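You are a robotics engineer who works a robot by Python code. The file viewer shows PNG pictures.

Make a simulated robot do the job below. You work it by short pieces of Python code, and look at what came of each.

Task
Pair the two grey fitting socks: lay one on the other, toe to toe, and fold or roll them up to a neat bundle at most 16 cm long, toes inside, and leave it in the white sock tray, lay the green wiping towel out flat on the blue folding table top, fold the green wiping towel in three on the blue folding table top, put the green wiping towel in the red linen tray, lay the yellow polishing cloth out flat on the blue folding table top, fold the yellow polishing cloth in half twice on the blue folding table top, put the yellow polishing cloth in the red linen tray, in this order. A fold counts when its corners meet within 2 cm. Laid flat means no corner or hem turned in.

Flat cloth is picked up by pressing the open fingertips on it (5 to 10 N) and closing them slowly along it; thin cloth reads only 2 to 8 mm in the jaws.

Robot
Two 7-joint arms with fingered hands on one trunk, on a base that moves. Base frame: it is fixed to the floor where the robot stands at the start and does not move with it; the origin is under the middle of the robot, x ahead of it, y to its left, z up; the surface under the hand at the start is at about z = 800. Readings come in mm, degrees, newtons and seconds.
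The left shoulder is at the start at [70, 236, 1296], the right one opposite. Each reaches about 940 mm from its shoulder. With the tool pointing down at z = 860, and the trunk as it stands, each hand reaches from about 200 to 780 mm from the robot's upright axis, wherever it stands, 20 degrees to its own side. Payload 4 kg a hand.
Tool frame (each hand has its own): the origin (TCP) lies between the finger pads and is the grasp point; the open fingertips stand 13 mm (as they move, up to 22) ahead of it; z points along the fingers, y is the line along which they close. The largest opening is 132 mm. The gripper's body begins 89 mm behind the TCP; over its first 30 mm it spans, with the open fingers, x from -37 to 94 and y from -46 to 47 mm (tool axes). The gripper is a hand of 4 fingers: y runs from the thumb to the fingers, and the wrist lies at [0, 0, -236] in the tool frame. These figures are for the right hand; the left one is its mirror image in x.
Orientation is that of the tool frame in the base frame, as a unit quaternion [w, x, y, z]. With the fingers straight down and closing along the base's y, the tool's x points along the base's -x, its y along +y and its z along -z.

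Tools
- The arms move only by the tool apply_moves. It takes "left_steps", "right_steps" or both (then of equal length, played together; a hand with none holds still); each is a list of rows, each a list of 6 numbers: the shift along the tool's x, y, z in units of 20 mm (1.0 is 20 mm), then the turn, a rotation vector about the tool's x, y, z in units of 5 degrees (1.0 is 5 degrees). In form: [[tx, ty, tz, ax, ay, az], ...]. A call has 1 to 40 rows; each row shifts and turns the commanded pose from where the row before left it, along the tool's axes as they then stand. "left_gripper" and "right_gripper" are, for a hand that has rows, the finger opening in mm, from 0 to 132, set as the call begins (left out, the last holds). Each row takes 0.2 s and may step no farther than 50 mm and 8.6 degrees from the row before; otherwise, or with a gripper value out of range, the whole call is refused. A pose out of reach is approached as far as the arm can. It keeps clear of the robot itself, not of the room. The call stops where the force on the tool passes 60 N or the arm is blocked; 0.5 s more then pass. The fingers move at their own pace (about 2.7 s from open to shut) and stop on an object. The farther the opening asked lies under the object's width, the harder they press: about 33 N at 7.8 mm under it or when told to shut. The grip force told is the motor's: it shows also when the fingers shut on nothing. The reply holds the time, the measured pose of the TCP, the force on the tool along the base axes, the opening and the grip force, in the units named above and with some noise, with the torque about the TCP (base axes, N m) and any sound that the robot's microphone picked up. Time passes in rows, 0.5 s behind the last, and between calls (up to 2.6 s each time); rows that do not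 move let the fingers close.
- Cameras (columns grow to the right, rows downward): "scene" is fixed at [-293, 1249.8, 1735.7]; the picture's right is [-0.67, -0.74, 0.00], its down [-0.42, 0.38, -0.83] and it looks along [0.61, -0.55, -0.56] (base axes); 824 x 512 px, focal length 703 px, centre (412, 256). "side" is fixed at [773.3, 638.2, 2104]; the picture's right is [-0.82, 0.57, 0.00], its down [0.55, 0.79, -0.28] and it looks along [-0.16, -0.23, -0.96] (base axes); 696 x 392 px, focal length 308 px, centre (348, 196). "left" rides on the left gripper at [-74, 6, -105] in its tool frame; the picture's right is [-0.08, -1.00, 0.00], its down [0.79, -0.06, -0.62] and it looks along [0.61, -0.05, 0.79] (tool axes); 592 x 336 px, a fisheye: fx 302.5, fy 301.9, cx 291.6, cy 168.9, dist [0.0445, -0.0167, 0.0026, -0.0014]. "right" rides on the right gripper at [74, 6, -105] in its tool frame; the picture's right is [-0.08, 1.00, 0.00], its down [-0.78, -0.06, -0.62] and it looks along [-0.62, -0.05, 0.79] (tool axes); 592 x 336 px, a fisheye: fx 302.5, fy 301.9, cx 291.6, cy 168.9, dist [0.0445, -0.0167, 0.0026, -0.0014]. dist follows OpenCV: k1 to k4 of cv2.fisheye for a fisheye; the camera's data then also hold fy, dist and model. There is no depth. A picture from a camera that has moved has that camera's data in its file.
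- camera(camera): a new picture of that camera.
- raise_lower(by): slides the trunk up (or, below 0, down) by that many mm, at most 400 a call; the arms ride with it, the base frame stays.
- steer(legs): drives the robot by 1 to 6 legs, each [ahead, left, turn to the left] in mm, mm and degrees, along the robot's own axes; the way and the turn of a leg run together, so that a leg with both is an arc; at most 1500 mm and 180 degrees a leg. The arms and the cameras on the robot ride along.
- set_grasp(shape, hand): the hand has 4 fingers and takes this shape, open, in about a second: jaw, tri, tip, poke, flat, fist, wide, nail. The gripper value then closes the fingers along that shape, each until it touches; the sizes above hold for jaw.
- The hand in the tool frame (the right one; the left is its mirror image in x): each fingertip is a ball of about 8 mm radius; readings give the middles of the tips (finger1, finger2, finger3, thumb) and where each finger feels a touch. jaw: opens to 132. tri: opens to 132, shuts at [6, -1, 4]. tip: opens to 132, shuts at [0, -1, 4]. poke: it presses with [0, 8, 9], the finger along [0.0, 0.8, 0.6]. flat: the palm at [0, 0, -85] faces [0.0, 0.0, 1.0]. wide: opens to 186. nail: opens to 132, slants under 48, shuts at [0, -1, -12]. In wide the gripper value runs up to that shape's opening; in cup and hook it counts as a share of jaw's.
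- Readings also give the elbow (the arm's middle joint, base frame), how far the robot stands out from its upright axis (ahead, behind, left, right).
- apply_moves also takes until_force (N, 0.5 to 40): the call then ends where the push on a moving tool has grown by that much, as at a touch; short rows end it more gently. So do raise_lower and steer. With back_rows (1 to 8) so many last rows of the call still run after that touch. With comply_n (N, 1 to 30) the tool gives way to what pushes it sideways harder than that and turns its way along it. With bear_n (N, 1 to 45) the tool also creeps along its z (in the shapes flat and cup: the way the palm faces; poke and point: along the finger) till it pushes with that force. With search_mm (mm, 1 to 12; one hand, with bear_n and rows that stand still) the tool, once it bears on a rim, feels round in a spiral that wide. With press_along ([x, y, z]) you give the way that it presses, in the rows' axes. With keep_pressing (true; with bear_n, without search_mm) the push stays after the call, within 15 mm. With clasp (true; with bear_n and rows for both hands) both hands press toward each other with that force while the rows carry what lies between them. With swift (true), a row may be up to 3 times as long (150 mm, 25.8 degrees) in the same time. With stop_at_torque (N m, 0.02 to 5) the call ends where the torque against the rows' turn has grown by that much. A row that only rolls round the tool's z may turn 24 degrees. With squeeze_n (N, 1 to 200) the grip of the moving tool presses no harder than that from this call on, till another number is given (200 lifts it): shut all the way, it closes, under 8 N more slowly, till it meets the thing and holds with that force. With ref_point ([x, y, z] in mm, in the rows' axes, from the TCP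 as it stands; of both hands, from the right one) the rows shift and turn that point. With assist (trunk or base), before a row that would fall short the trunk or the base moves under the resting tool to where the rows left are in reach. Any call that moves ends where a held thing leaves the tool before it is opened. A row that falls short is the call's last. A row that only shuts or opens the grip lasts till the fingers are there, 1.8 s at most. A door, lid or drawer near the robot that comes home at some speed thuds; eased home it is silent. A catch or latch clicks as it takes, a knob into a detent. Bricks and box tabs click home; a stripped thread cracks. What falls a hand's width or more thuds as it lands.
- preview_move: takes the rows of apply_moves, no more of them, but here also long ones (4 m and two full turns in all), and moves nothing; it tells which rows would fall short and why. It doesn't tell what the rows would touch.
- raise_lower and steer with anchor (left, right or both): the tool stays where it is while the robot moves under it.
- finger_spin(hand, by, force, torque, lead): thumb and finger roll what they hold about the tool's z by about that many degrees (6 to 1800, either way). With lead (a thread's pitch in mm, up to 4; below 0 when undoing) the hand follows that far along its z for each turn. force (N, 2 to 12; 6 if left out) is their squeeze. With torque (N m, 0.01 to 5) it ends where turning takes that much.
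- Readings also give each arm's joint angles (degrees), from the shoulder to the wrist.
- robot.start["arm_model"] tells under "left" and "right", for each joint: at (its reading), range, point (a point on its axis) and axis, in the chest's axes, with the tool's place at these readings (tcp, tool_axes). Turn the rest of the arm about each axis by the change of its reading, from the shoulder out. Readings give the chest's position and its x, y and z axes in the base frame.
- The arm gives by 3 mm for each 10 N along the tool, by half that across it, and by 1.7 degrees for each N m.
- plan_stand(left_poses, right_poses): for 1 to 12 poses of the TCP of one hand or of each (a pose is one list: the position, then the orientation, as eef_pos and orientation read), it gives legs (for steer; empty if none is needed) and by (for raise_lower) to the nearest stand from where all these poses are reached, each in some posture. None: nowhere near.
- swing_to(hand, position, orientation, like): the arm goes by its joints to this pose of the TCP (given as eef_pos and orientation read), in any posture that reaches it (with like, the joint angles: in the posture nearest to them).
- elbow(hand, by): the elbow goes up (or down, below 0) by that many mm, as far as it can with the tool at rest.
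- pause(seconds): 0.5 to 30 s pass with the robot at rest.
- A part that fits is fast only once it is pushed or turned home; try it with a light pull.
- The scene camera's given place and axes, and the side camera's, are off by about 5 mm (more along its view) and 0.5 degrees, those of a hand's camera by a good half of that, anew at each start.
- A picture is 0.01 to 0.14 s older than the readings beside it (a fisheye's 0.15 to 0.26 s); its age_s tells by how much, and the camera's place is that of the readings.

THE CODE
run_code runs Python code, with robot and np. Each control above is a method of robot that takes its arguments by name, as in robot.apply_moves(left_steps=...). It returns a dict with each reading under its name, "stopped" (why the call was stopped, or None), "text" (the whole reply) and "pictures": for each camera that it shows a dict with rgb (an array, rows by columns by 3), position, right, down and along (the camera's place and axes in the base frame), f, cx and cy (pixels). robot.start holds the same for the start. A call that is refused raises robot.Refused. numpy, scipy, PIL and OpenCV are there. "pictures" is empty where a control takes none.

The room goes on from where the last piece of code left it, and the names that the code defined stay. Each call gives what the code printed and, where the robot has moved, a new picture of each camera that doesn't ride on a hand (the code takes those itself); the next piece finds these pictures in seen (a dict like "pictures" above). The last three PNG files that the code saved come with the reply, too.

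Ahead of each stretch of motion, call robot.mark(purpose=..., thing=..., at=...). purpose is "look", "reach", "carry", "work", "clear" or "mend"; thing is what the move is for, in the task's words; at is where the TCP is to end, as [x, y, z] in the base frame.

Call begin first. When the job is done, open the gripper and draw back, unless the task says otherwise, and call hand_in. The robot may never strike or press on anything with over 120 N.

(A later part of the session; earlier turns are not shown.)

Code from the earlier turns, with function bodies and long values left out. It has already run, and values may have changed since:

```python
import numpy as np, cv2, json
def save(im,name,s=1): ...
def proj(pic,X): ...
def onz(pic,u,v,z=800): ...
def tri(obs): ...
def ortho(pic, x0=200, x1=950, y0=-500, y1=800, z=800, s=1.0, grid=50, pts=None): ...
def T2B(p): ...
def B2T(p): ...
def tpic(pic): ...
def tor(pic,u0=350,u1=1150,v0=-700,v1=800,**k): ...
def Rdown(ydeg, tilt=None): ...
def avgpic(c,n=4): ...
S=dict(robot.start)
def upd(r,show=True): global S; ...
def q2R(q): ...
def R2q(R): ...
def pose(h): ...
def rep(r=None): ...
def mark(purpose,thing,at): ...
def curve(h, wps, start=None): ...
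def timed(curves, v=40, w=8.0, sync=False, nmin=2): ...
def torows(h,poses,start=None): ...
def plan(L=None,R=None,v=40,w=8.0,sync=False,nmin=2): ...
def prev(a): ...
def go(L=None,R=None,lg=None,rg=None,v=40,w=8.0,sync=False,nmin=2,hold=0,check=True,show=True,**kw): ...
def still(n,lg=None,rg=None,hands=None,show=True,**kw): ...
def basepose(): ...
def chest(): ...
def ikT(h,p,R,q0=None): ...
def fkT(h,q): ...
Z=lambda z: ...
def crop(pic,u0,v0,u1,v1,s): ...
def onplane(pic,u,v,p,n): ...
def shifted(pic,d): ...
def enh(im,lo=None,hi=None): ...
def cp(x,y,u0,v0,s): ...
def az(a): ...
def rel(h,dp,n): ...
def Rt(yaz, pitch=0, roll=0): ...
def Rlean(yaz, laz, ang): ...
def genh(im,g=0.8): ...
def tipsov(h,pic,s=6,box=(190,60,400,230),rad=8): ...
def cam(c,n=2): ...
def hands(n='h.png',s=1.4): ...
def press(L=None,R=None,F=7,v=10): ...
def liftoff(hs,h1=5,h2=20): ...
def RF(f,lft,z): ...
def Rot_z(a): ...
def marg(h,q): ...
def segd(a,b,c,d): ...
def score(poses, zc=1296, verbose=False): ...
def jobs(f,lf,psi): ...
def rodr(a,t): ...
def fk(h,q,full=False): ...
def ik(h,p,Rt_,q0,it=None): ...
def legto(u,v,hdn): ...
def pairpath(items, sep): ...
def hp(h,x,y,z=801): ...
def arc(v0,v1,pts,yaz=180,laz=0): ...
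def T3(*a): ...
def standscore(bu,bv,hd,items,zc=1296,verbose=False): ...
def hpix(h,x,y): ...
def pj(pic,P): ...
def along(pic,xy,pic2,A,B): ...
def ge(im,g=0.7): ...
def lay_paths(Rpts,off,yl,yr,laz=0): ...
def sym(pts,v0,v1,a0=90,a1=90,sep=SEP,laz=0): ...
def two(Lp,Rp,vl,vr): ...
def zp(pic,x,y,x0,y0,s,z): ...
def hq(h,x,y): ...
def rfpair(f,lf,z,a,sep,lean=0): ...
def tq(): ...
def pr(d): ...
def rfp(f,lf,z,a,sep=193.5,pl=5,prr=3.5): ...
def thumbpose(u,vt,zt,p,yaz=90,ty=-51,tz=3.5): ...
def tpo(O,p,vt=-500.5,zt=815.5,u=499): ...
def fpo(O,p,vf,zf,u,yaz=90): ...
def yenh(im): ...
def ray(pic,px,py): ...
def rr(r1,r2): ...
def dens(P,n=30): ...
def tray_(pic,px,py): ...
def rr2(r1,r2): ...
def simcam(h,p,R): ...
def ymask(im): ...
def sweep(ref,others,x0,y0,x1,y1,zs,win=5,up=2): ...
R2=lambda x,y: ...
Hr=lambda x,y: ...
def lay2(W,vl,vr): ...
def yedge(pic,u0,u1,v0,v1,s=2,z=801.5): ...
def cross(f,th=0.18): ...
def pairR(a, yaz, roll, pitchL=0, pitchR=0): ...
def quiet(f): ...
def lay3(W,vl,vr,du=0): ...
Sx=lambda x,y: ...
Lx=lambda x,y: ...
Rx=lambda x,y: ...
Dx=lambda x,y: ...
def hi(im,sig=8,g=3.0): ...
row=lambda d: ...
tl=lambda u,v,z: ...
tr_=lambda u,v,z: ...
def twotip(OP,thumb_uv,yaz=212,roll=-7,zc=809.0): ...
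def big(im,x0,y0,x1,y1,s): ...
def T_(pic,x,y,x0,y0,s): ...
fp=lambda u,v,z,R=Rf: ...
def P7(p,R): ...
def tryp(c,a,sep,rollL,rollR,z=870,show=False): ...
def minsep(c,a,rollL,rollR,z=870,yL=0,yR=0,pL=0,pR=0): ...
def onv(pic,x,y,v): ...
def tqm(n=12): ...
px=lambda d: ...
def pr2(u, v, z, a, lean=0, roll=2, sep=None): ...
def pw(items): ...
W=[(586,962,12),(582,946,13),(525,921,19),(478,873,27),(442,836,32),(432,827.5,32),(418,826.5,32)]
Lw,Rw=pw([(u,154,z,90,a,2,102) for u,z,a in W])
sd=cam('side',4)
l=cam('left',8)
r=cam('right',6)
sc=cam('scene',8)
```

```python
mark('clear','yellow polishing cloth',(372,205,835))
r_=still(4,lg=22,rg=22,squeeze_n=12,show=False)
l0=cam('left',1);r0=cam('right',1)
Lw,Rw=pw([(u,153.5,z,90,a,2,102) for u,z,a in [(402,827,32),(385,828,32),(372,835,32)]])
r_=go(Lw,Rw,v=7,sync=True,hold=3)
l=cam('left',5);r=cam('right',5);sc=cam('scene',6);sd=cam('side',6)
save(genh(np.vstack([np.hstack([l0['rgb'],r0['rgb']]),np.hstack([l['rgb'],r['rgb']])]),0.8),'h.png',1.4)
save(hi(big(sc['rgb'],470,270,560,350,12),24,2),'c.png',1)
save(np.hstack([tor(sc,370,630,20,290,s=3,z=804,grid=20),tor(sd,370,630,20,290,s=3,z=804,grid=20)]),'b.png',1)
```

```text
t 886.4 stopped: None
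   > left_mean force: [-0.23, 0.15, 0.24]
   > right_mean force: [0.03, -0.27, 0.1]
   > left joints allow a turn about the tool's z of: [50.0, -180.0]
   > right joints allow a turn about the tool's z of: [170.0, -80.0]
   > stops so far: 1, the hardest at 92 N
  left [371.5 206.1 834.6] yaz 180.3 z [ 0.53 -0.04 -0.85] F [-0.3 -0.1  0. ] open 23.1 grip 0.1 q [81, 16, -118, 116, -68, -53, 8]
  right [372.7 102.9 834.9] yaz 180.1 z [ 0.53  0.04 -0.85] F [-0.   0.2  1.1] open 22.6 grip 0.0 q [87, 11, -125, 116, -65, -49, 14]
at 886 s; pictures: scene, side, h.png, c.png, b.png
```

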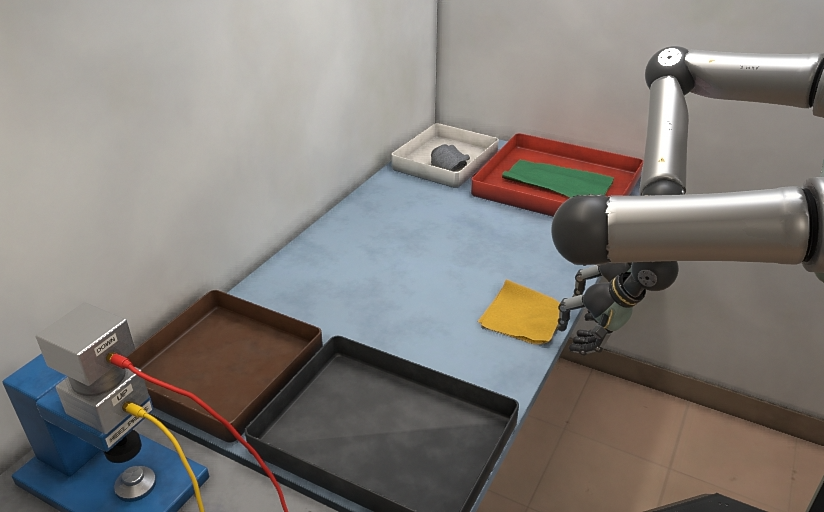

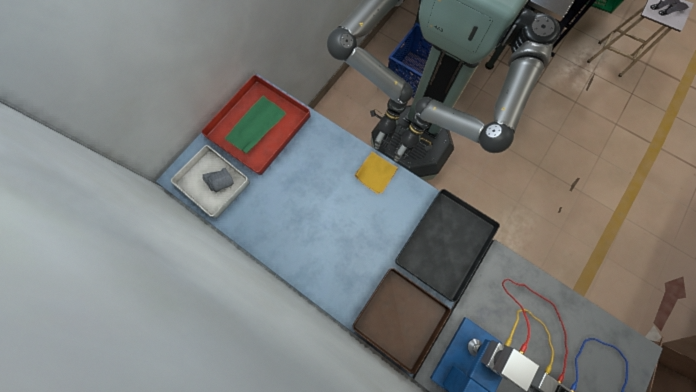

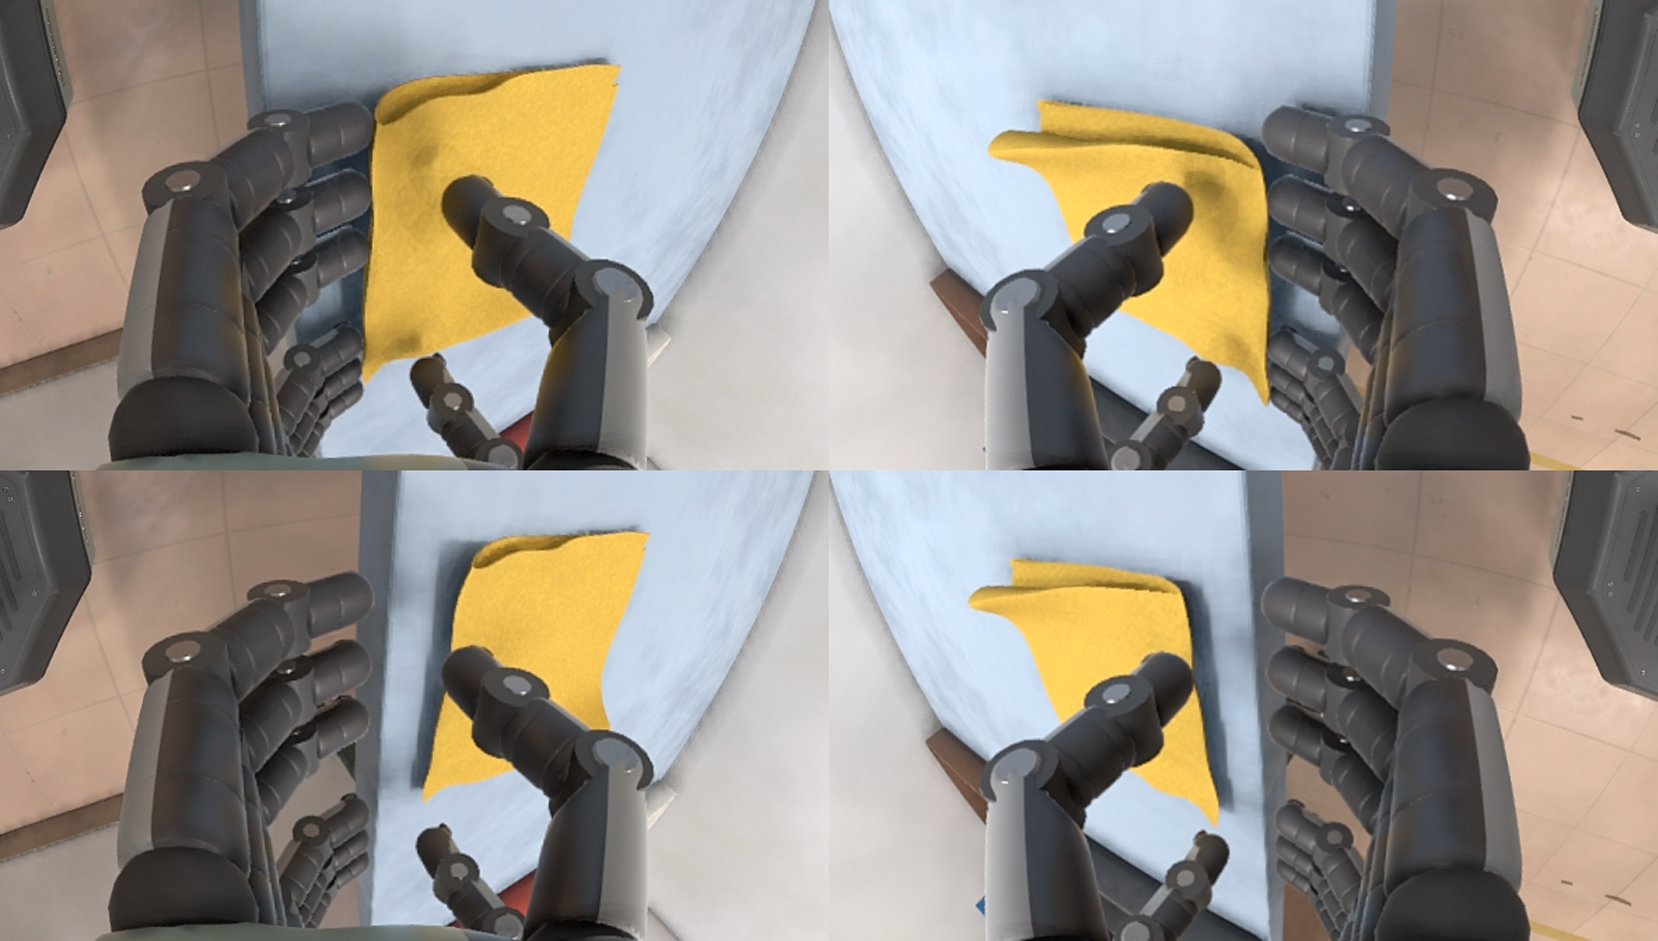

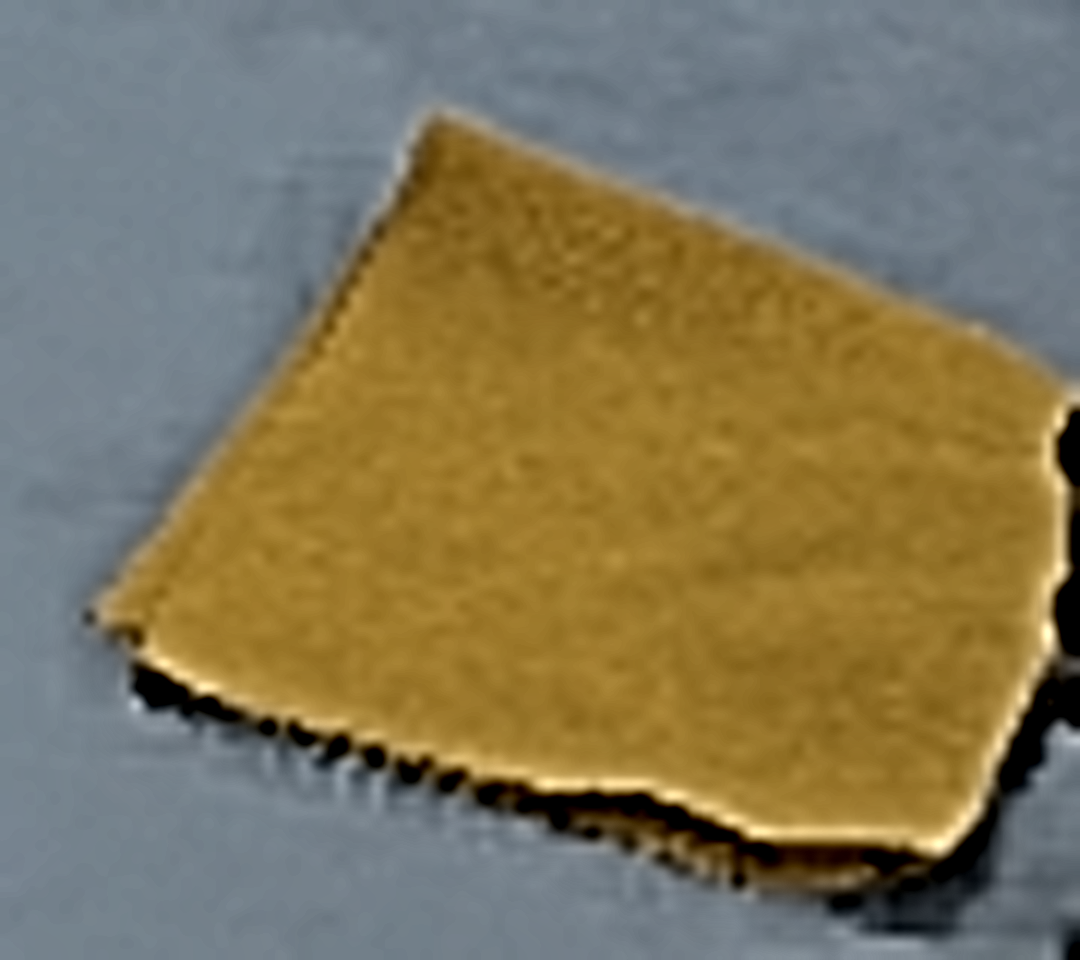

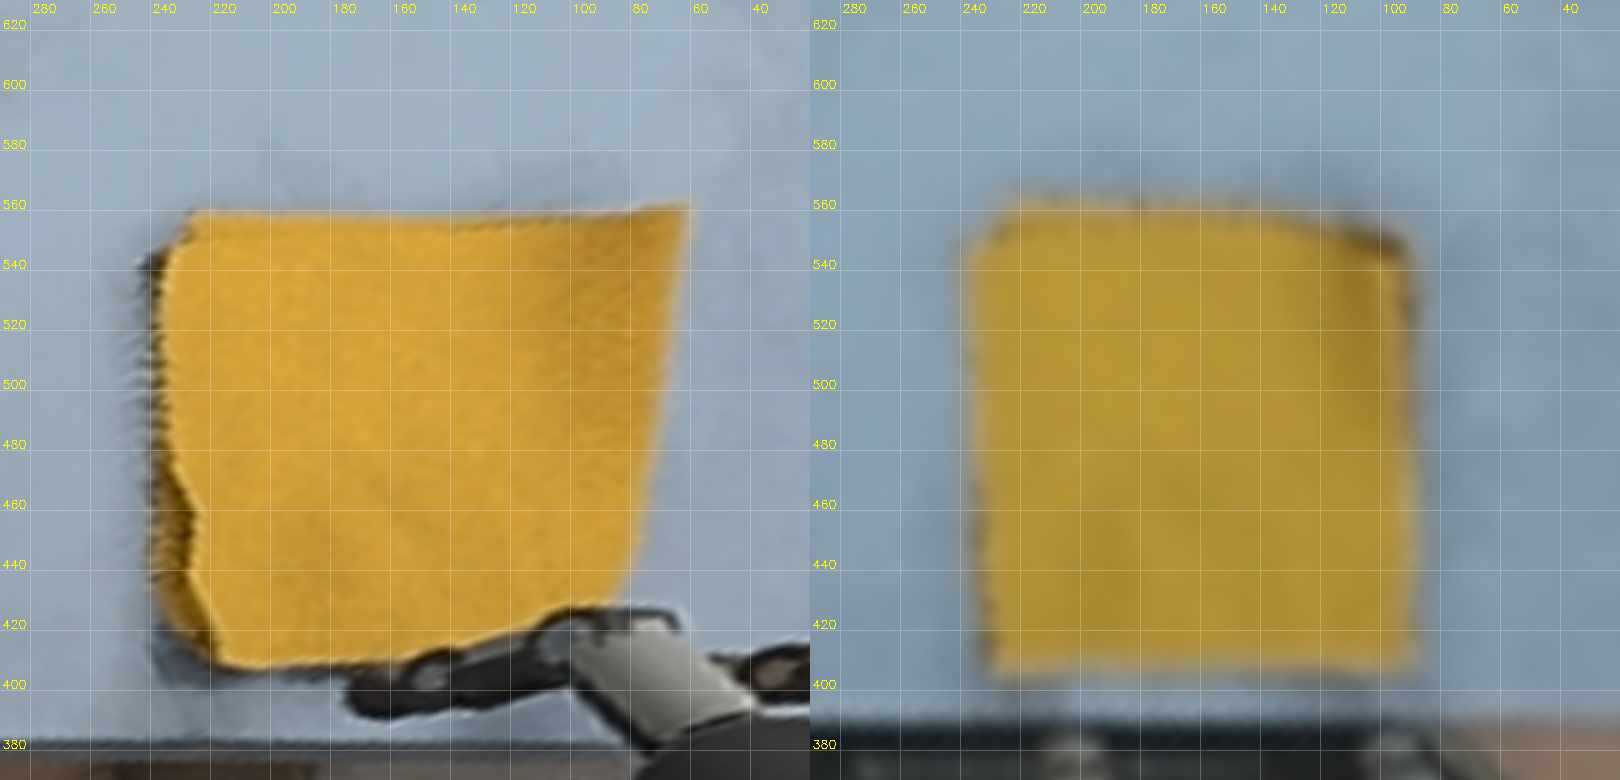

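```python
l=cam('left',8);r=cam('right',8);sc=cam('scene',10)
save(hi(big(l['rgb'],320,20,480,120,9),20,3),'a.png',1)
save(hi(big(r['rgb'],80,40,300,270,5),20,2),'b.png',1)
save(hi(big(sc['rgb'],472,308,512,343,24),40,2),'c.png',1)
```

```text
at 886 s; pictures: a.png, b.png, c.png
```

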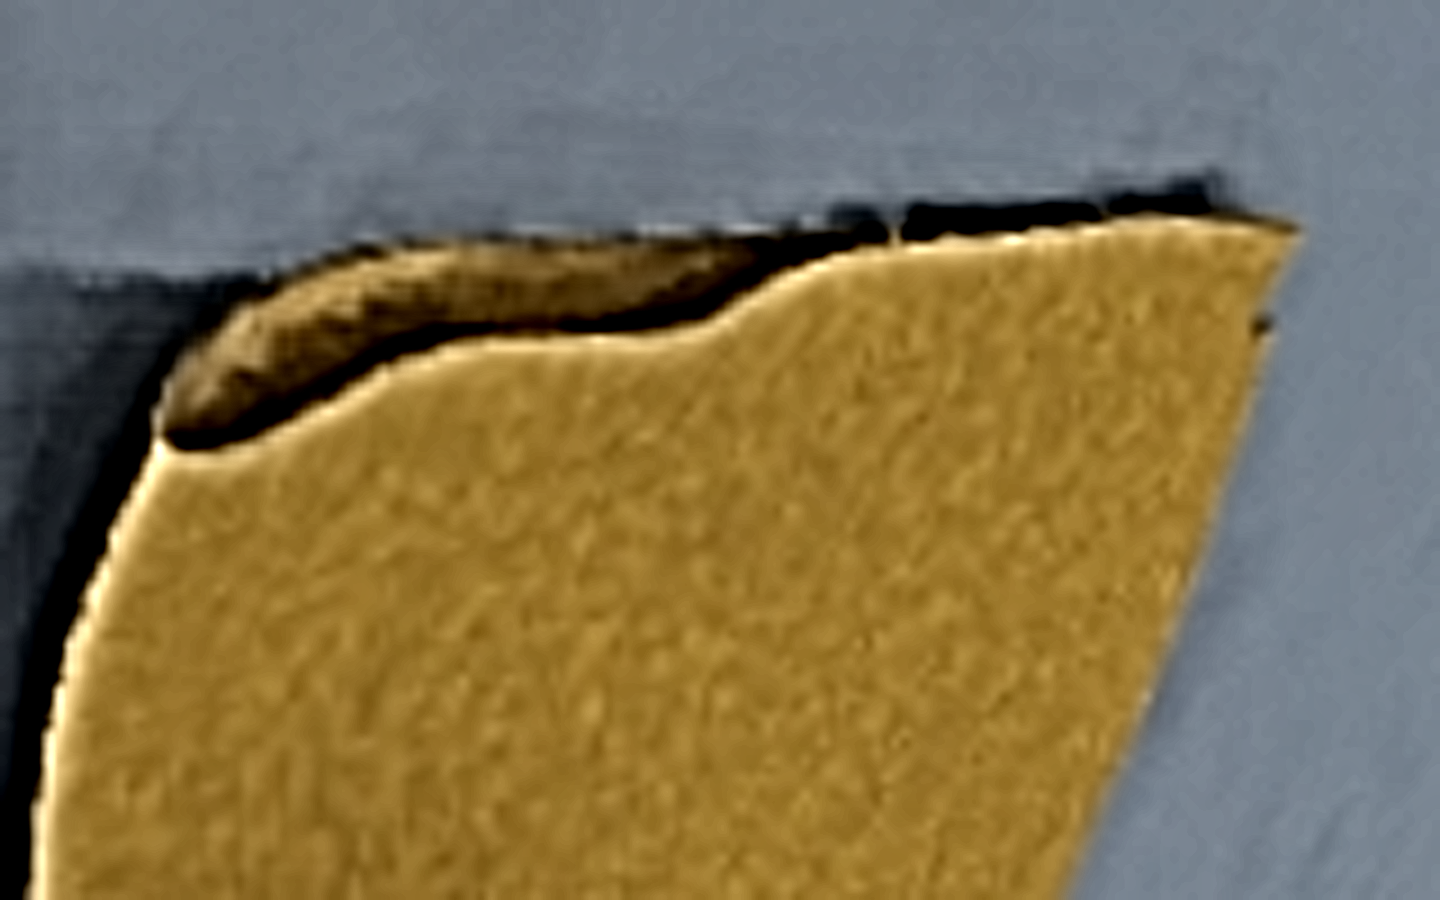

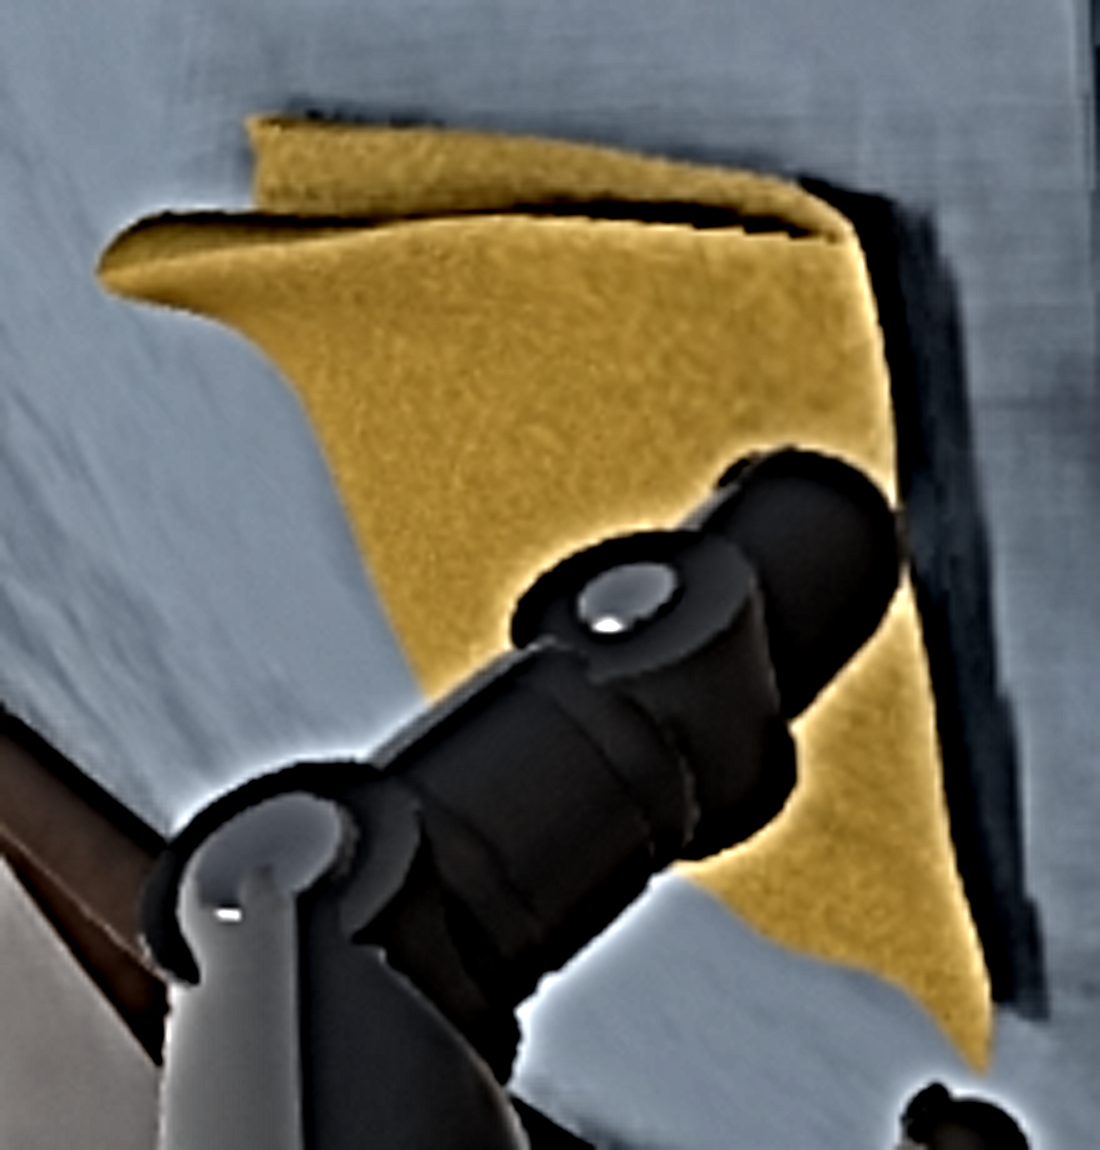

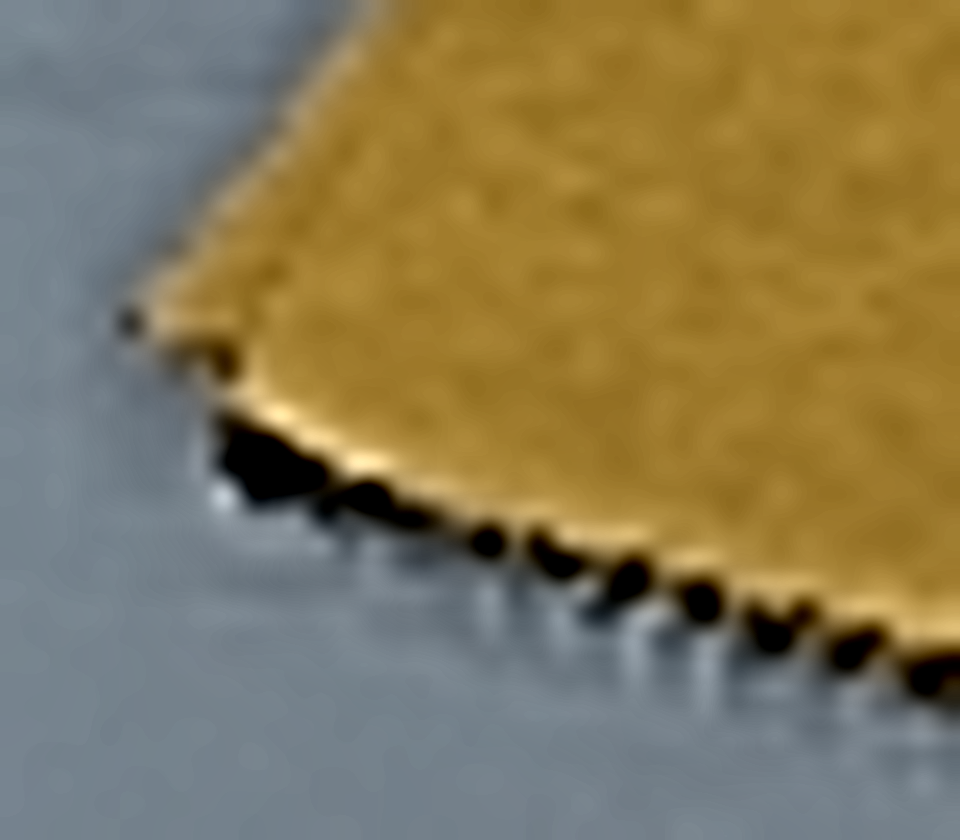

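```python
print('Btop',rr2(T_(l,1305,228,320,20,9),T_(sc,215,385,472,308,24)))
print('Blow',rr2(T_(l,1275,335,320,20,9),T_(sc,125,310,472,308,24)),zp(l,1275,335,320,20,9,803),zp(sc,125,310,472,308,24,803))
print('fin tip',rr2(T_(r,95,272,80,40,5),T_(sc,437,108,470,270,12)),rr2(T_(r,95,272,80,40,5),T_(sd,*cp(0,0,0,0,1),0,0,1)) if False else '')
print('A crease corner',zp(r,245,120,80,40,5,803),zp(r,255,200,80,40,5,802))
print('A hem',[zp(l,x,y,320,20,9,801.5) for x,y in [(400,248),(600,237),(770,228)]])
print('shadow',zp(l,1222,180,320,20,9,800),zp(sc,235,480,472,308,24,800))
print('crease2 +v end',rr2(T_(l,158,440,320,20,9),T_(sc,940,858,470,270,12)),rr2(T_(l,158,440,320,20,9),T_(r,985,1075,80,40,5)))
print('crease2 -v end',rr2(T_(r,852,235,80,40,5),tray_(l,424/1.4,(800-470)/1.4)))
for x,y in [(300,245),(400,228),(500,215),(650,225)]: print([zp(r,x,y,80,40,5,z) for z in (808,815,822)])
```

```text
Btop (array([547.1, 237.7, 810. ]), 0.4)
Blow (array([560.9, 224.3, 803.5]), 0.2) [562.3 223.9 803. ] [561.1 223.9 803. ]
fin tip (array([548.3, 100.8, 837.9]), 4.0) 
A crease corner [554.2  90.6 803. ] [562.5 107.  802. ]
A hem [array([440.6, 234.7, 801.5]), array([460. , 234.7, 801.5]), array([479. , 234.9, 801.5])]
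shadow [547.8 238.5 800. ] [545.  236.9 800. ]
crease2 +v end (array([406.3, 232.2, 818.1]), 2.1) (array([409.8, 230.6, 817.5]), 2.7)
crease2 -v end (array([412.4,  89.7, 810.8]), 3.3)
[array([539.3, 110.2, 808. ]), array([525.4, 104.9, 815. ]), array([511.5,  99.7, 822. ])]
[array([506.3, 103.2, 808. ]), array([494.4,  98.4, 815. ]), array([482.6,  93.6, 822. ])]
[array([479.9,  97.9, 808. ]), array([469.7,  93.5, 815. ]), array([459.5,  89. , 822. ])]
[array([449.6,  95.5, 808. ]), array([441.2,  91.2, 815. ]), array([432.9,  86.8, 822. ])]
at 886 s; pictures: none, as the robot has not moved
```

```python
mark('work','yellow polishing cloth',(497,95,817))
Rk=Rt(180,0.5)
r_=go(R=[((378,101,862),Rlean(180,0,26)),((450,102,876),Rlean(180,0,10)),((497,106,858),Rk)],rg=66,v=22,hold=1,show=False)
p,R=pose('right');print(p,[(p+R@np.array(t)).round(1) for t in S['right_fingertips']])
r2=cam('right',4)
save(hi(big(r2['rgb'],60,0,460,230,4),20,1.5),'a.png',1)
```

```text
[496.13930441 104.72612195 859.7       ] [array([456.1,  81.9, 854.6]), array([454.8, 104.5, 855.2]), array([454.9, 127.3, 854.6]), array([538.2, 104.3, 855.7])]
at 889 s; pictures: scene, side, a.png
```

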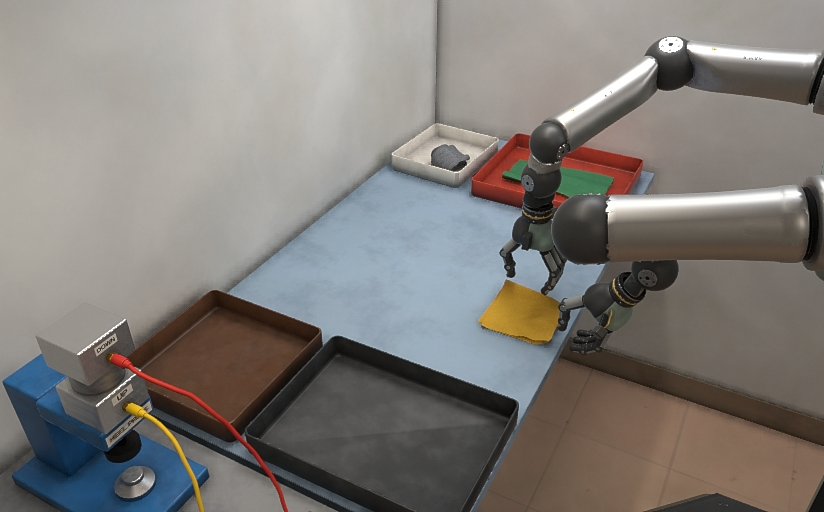

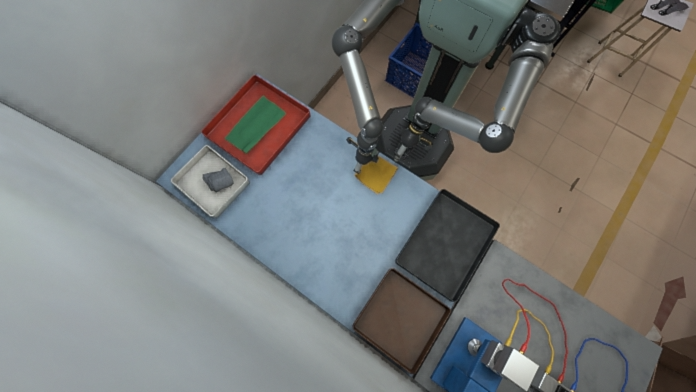

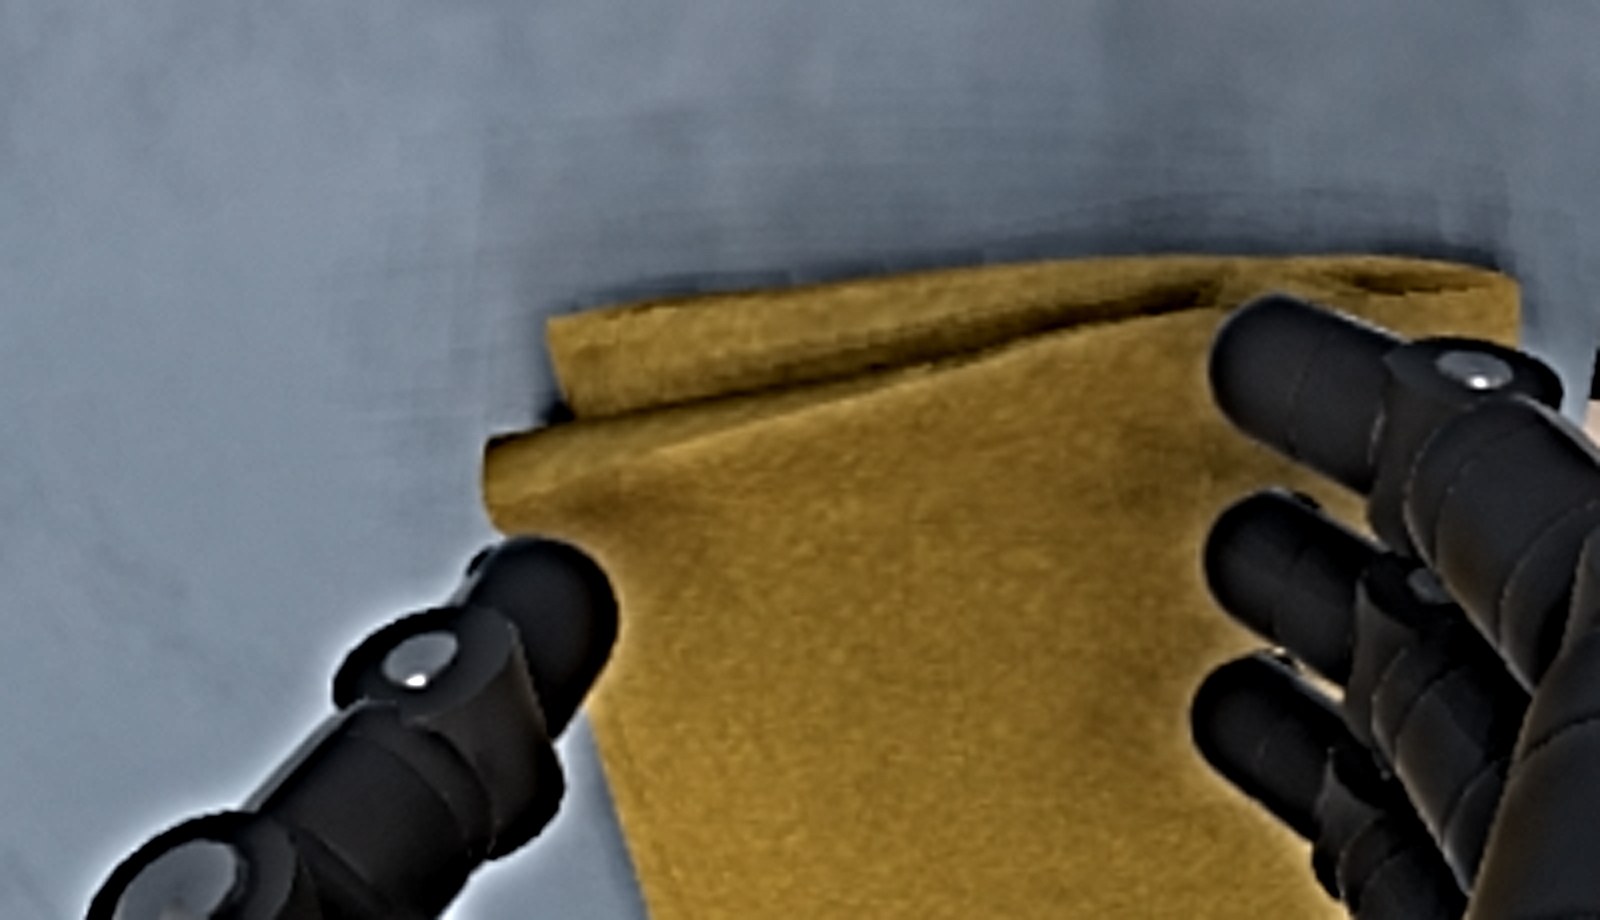

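```python
print('tip',rr2(T_(r,95,272,80,40,5),T_(r2,490,503,60,0,4)),rr2(T_(sc,437,108,470,270,12),T_(r2,490,503,60,0,4)))
print('Acorner',rr2(T_(r,245,120,80,40,5),T_(r2,547,320,60,0,4)))
print('crease2 end',rr2(T_(r,852,235,80,40,5),T_(r2,1518,280,60,0,4)))
# ridge: intersect the two ridge planes
ra=[(95,272),(200,258),(300,245),(400,228),(500,215),(650,225),(830,238)]
for x,y in [(490,503),(600,470),(750,430),(900,380),(1050,335),(1200,310)]:
    best=min(((rr2(T_(r,*(np.array(ra[i])*(1-s)+np.array(ra[i+1])*s),80,40,5),T_(r2,x,y,60,0,4))) for i in range(6) for s in np.linspace(0,1,21)),key=lambda t:t[1])
    print(best)
```

```text
tip (array([550.7,  99.8, 838.8]), 1.2) (array([549.8, 100.2, 836. ]), 3.9)
Acorner (array([549.7,  88.8, 805.1]), 1.2)
crease2 end (array([412.6,  88.7, 812.9]), 0.8)
(array([562.3, 112.2, 814.1]), 0.0)
(array([544.5, 109.3, 812.8]), 0.0)
(array([520.4, 102.7, 818.3]), 0.0)
(array([500.2, 102.5, 806.5]), 0.0)
(array([478.8,  96.9, 808.6]), 1.1)
(array([460.6,  88.9, 821.8]), 0.7)
at 889 s; pictures: none, as the robot has not moved
```

```python
r_=go(R=[((494,105,846),Rk),((494,102,833),Rk),((494,96,821),Rk)],v=5,show=False)
for i in range(3):
    r_=still(3,hands=['right'],bear_n=6,show=False)
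    if S['right_contact_force'][2]>4: break
rep(r_)
r2=cam('right',3);l=cam('left',6);sc=cam('scene',8)
save(hi(big(l['rgb'],320,20,480,120,9),20,3),'a.png',1)
save(hi(big(r2['rgb'],60,0,460,230,4),20,1.5),'b.png',1)
save(hi(big(sc['rgb'],470,270,560,350,12),24,2),'c.png',1)
```

```text
t 892.3 stopped: None
   > left_mean force: [0.05, 0.07, -0.22]
   > right_mean force: [0.17, -0.28, 2.92]
   > right joints allow a turn about the tool's z of: [220.0, -160.0]
   > stops so far: 1, the hardest at 92 N
  left [371.3 205.8 834.9] yaz 180.3 z [ 0.53 -0.04 -0.85] F [ 0.7  1.  -1.2] open 23.1 grip 0.0 q [81, 16, -118, 116, -67, -53, 8]
  right [495.1  96.4 816.3] yaz 179.9 z [-0.01 -0.   -1.  ] F [-1.2 -1.   7.2] open 65.2 grip 0.1 q [85, 7, -118, 66, -62, 7, -28]
at 892 s; pictures: scene, side, a.png, b.png, c.png
```

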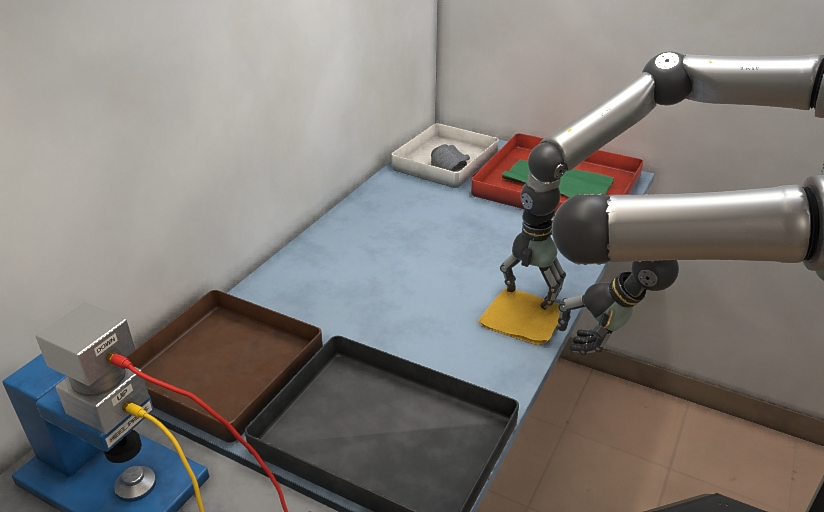

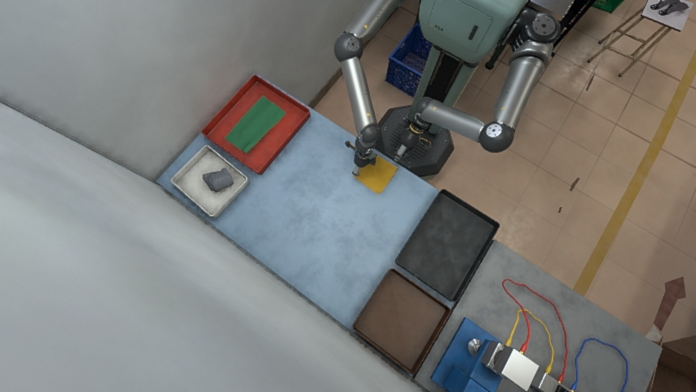

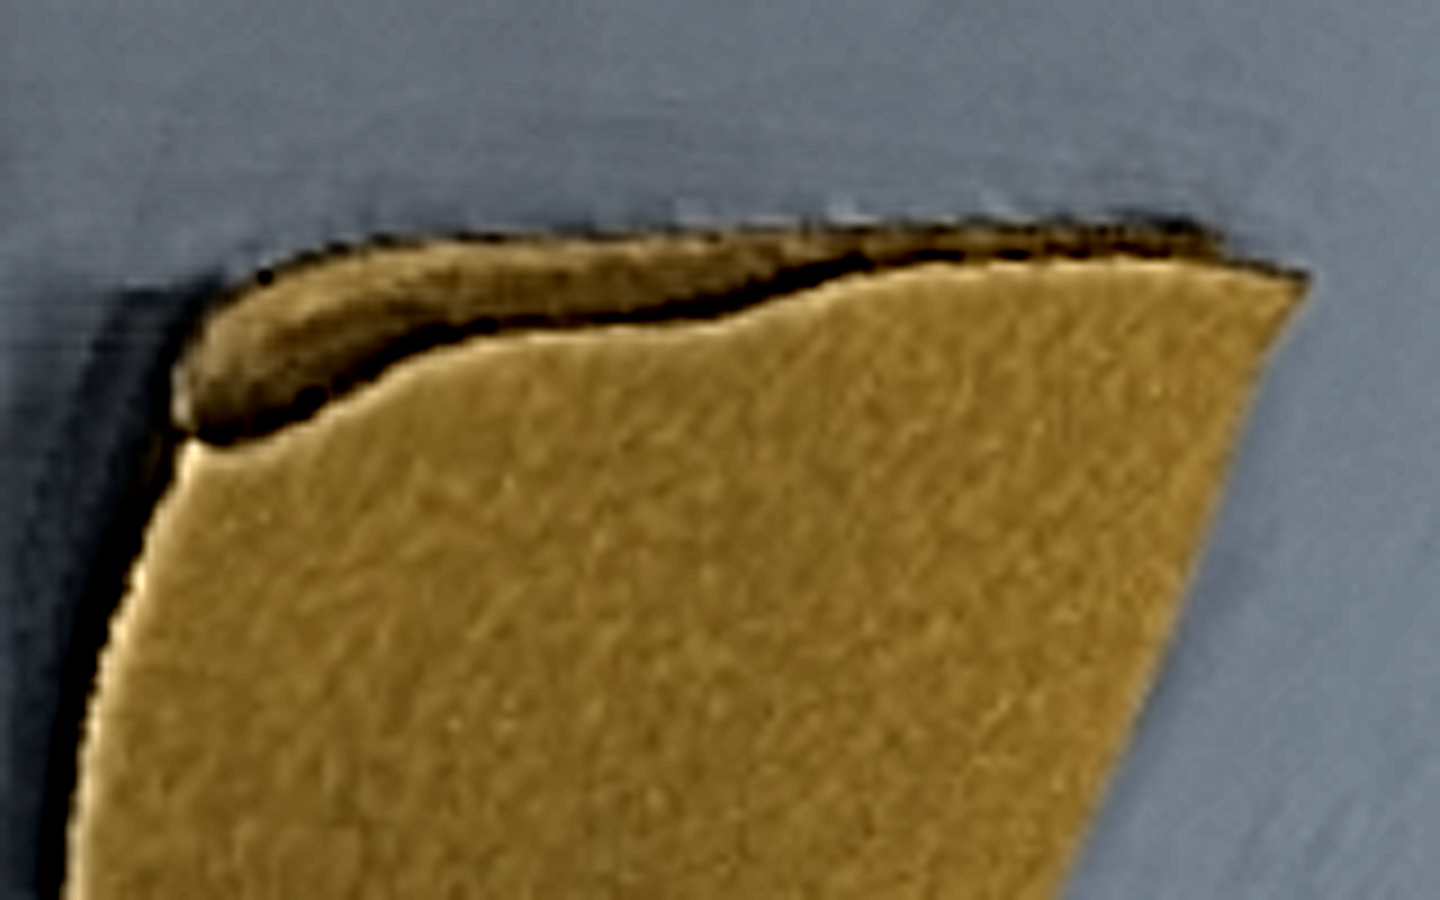

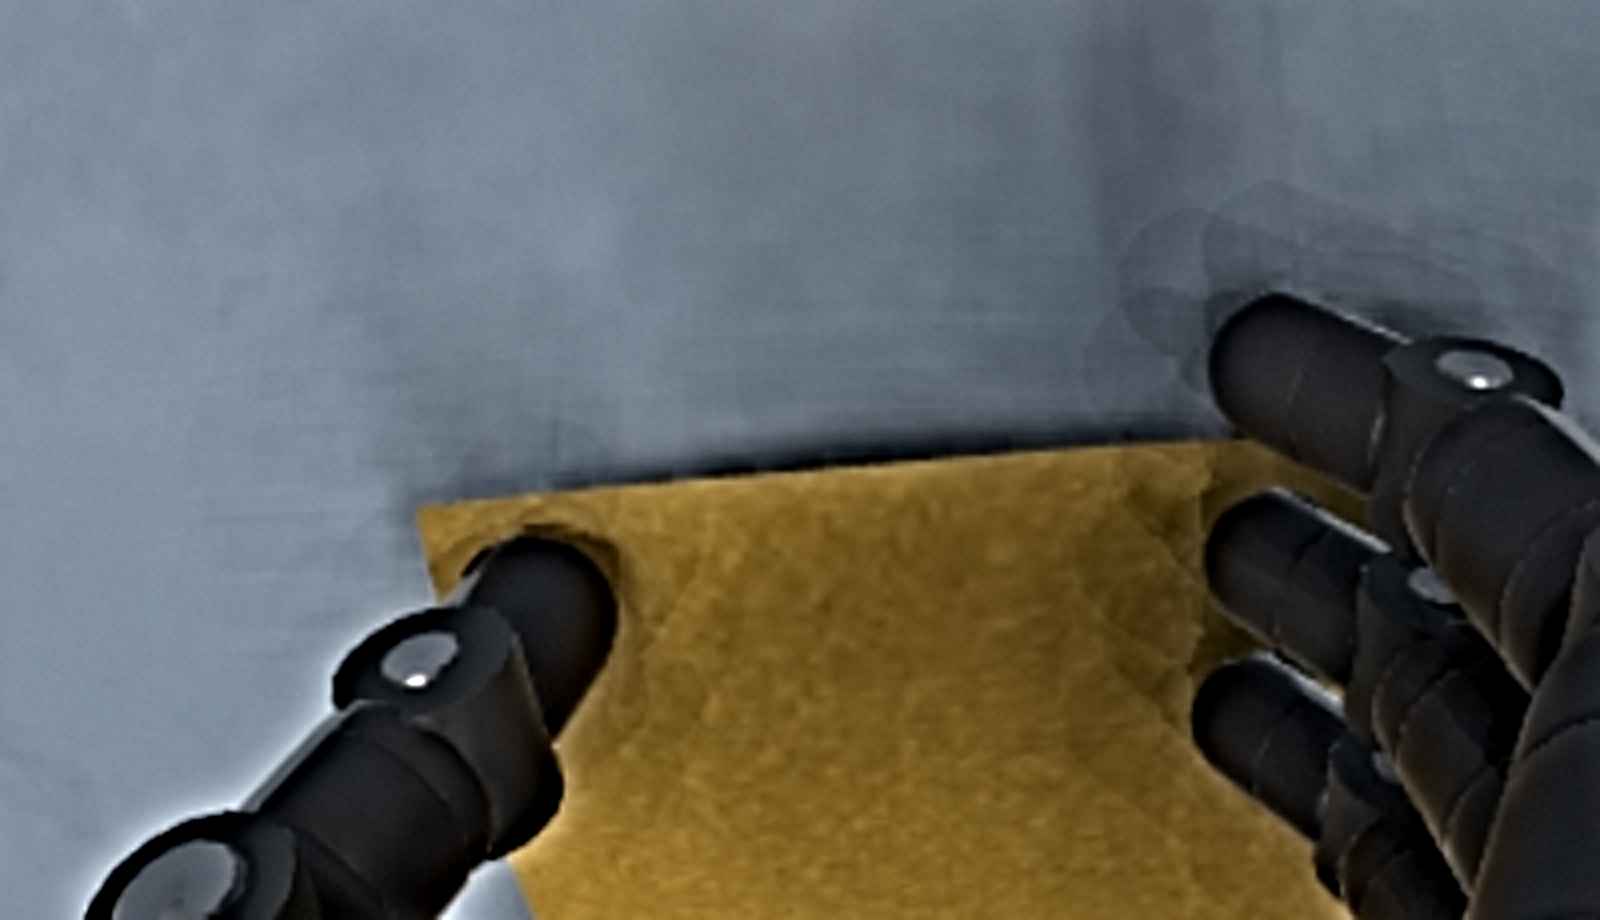

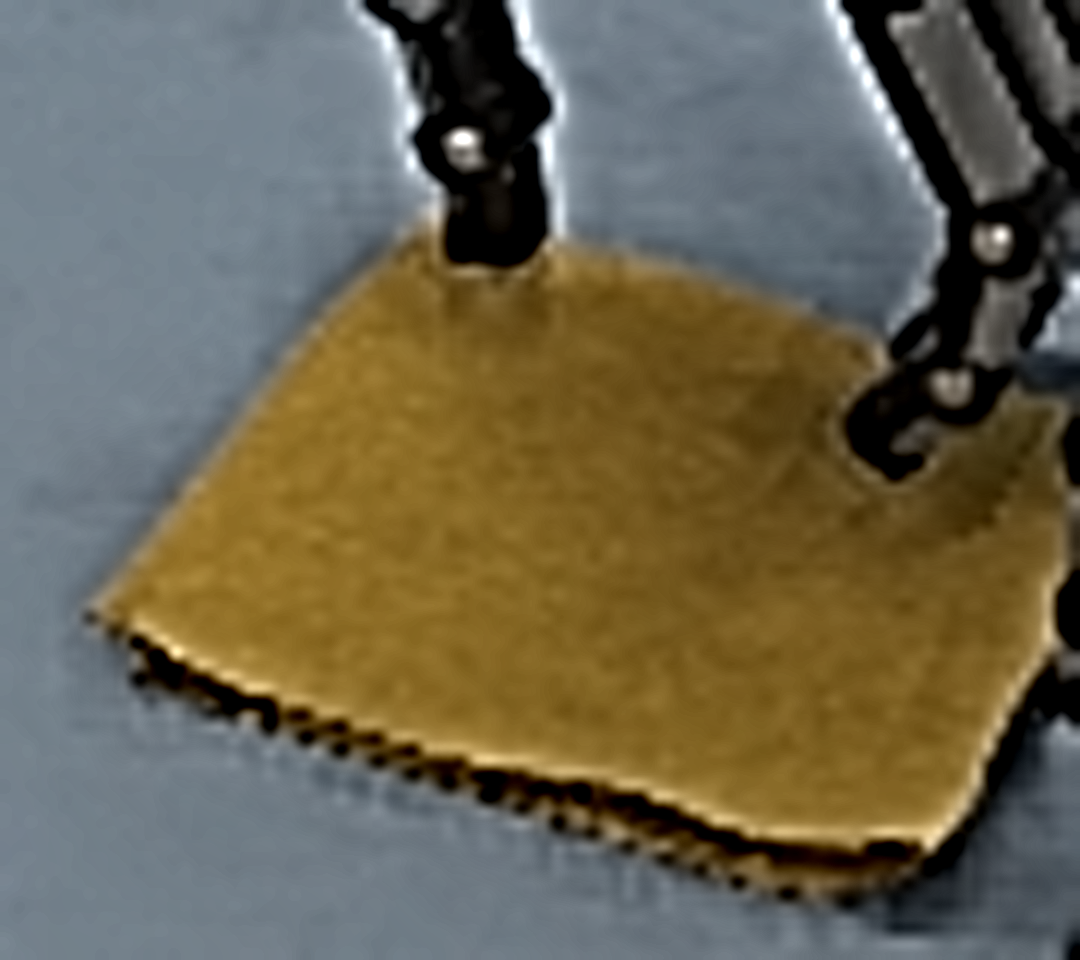

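```python
l=cam('left',12);sc=cam('scene',16);sd=cam('side',12)
save(genh(big(l['rgb'],430,30,480,75,22),0.6),'a.png',1)
save(genh(big(sc['rgb'],472,312,502,337,36),0.6),'b.png',1)
save(np.hstack([tor(sd,500,600,170,270,s=7,z=803,grid=10),tor(l,500,600,170,270,s=7,z=803,grid=10)]),'c.png',1)
```

```text
at 892 s; pictures: a.png, b.png, c.png
```

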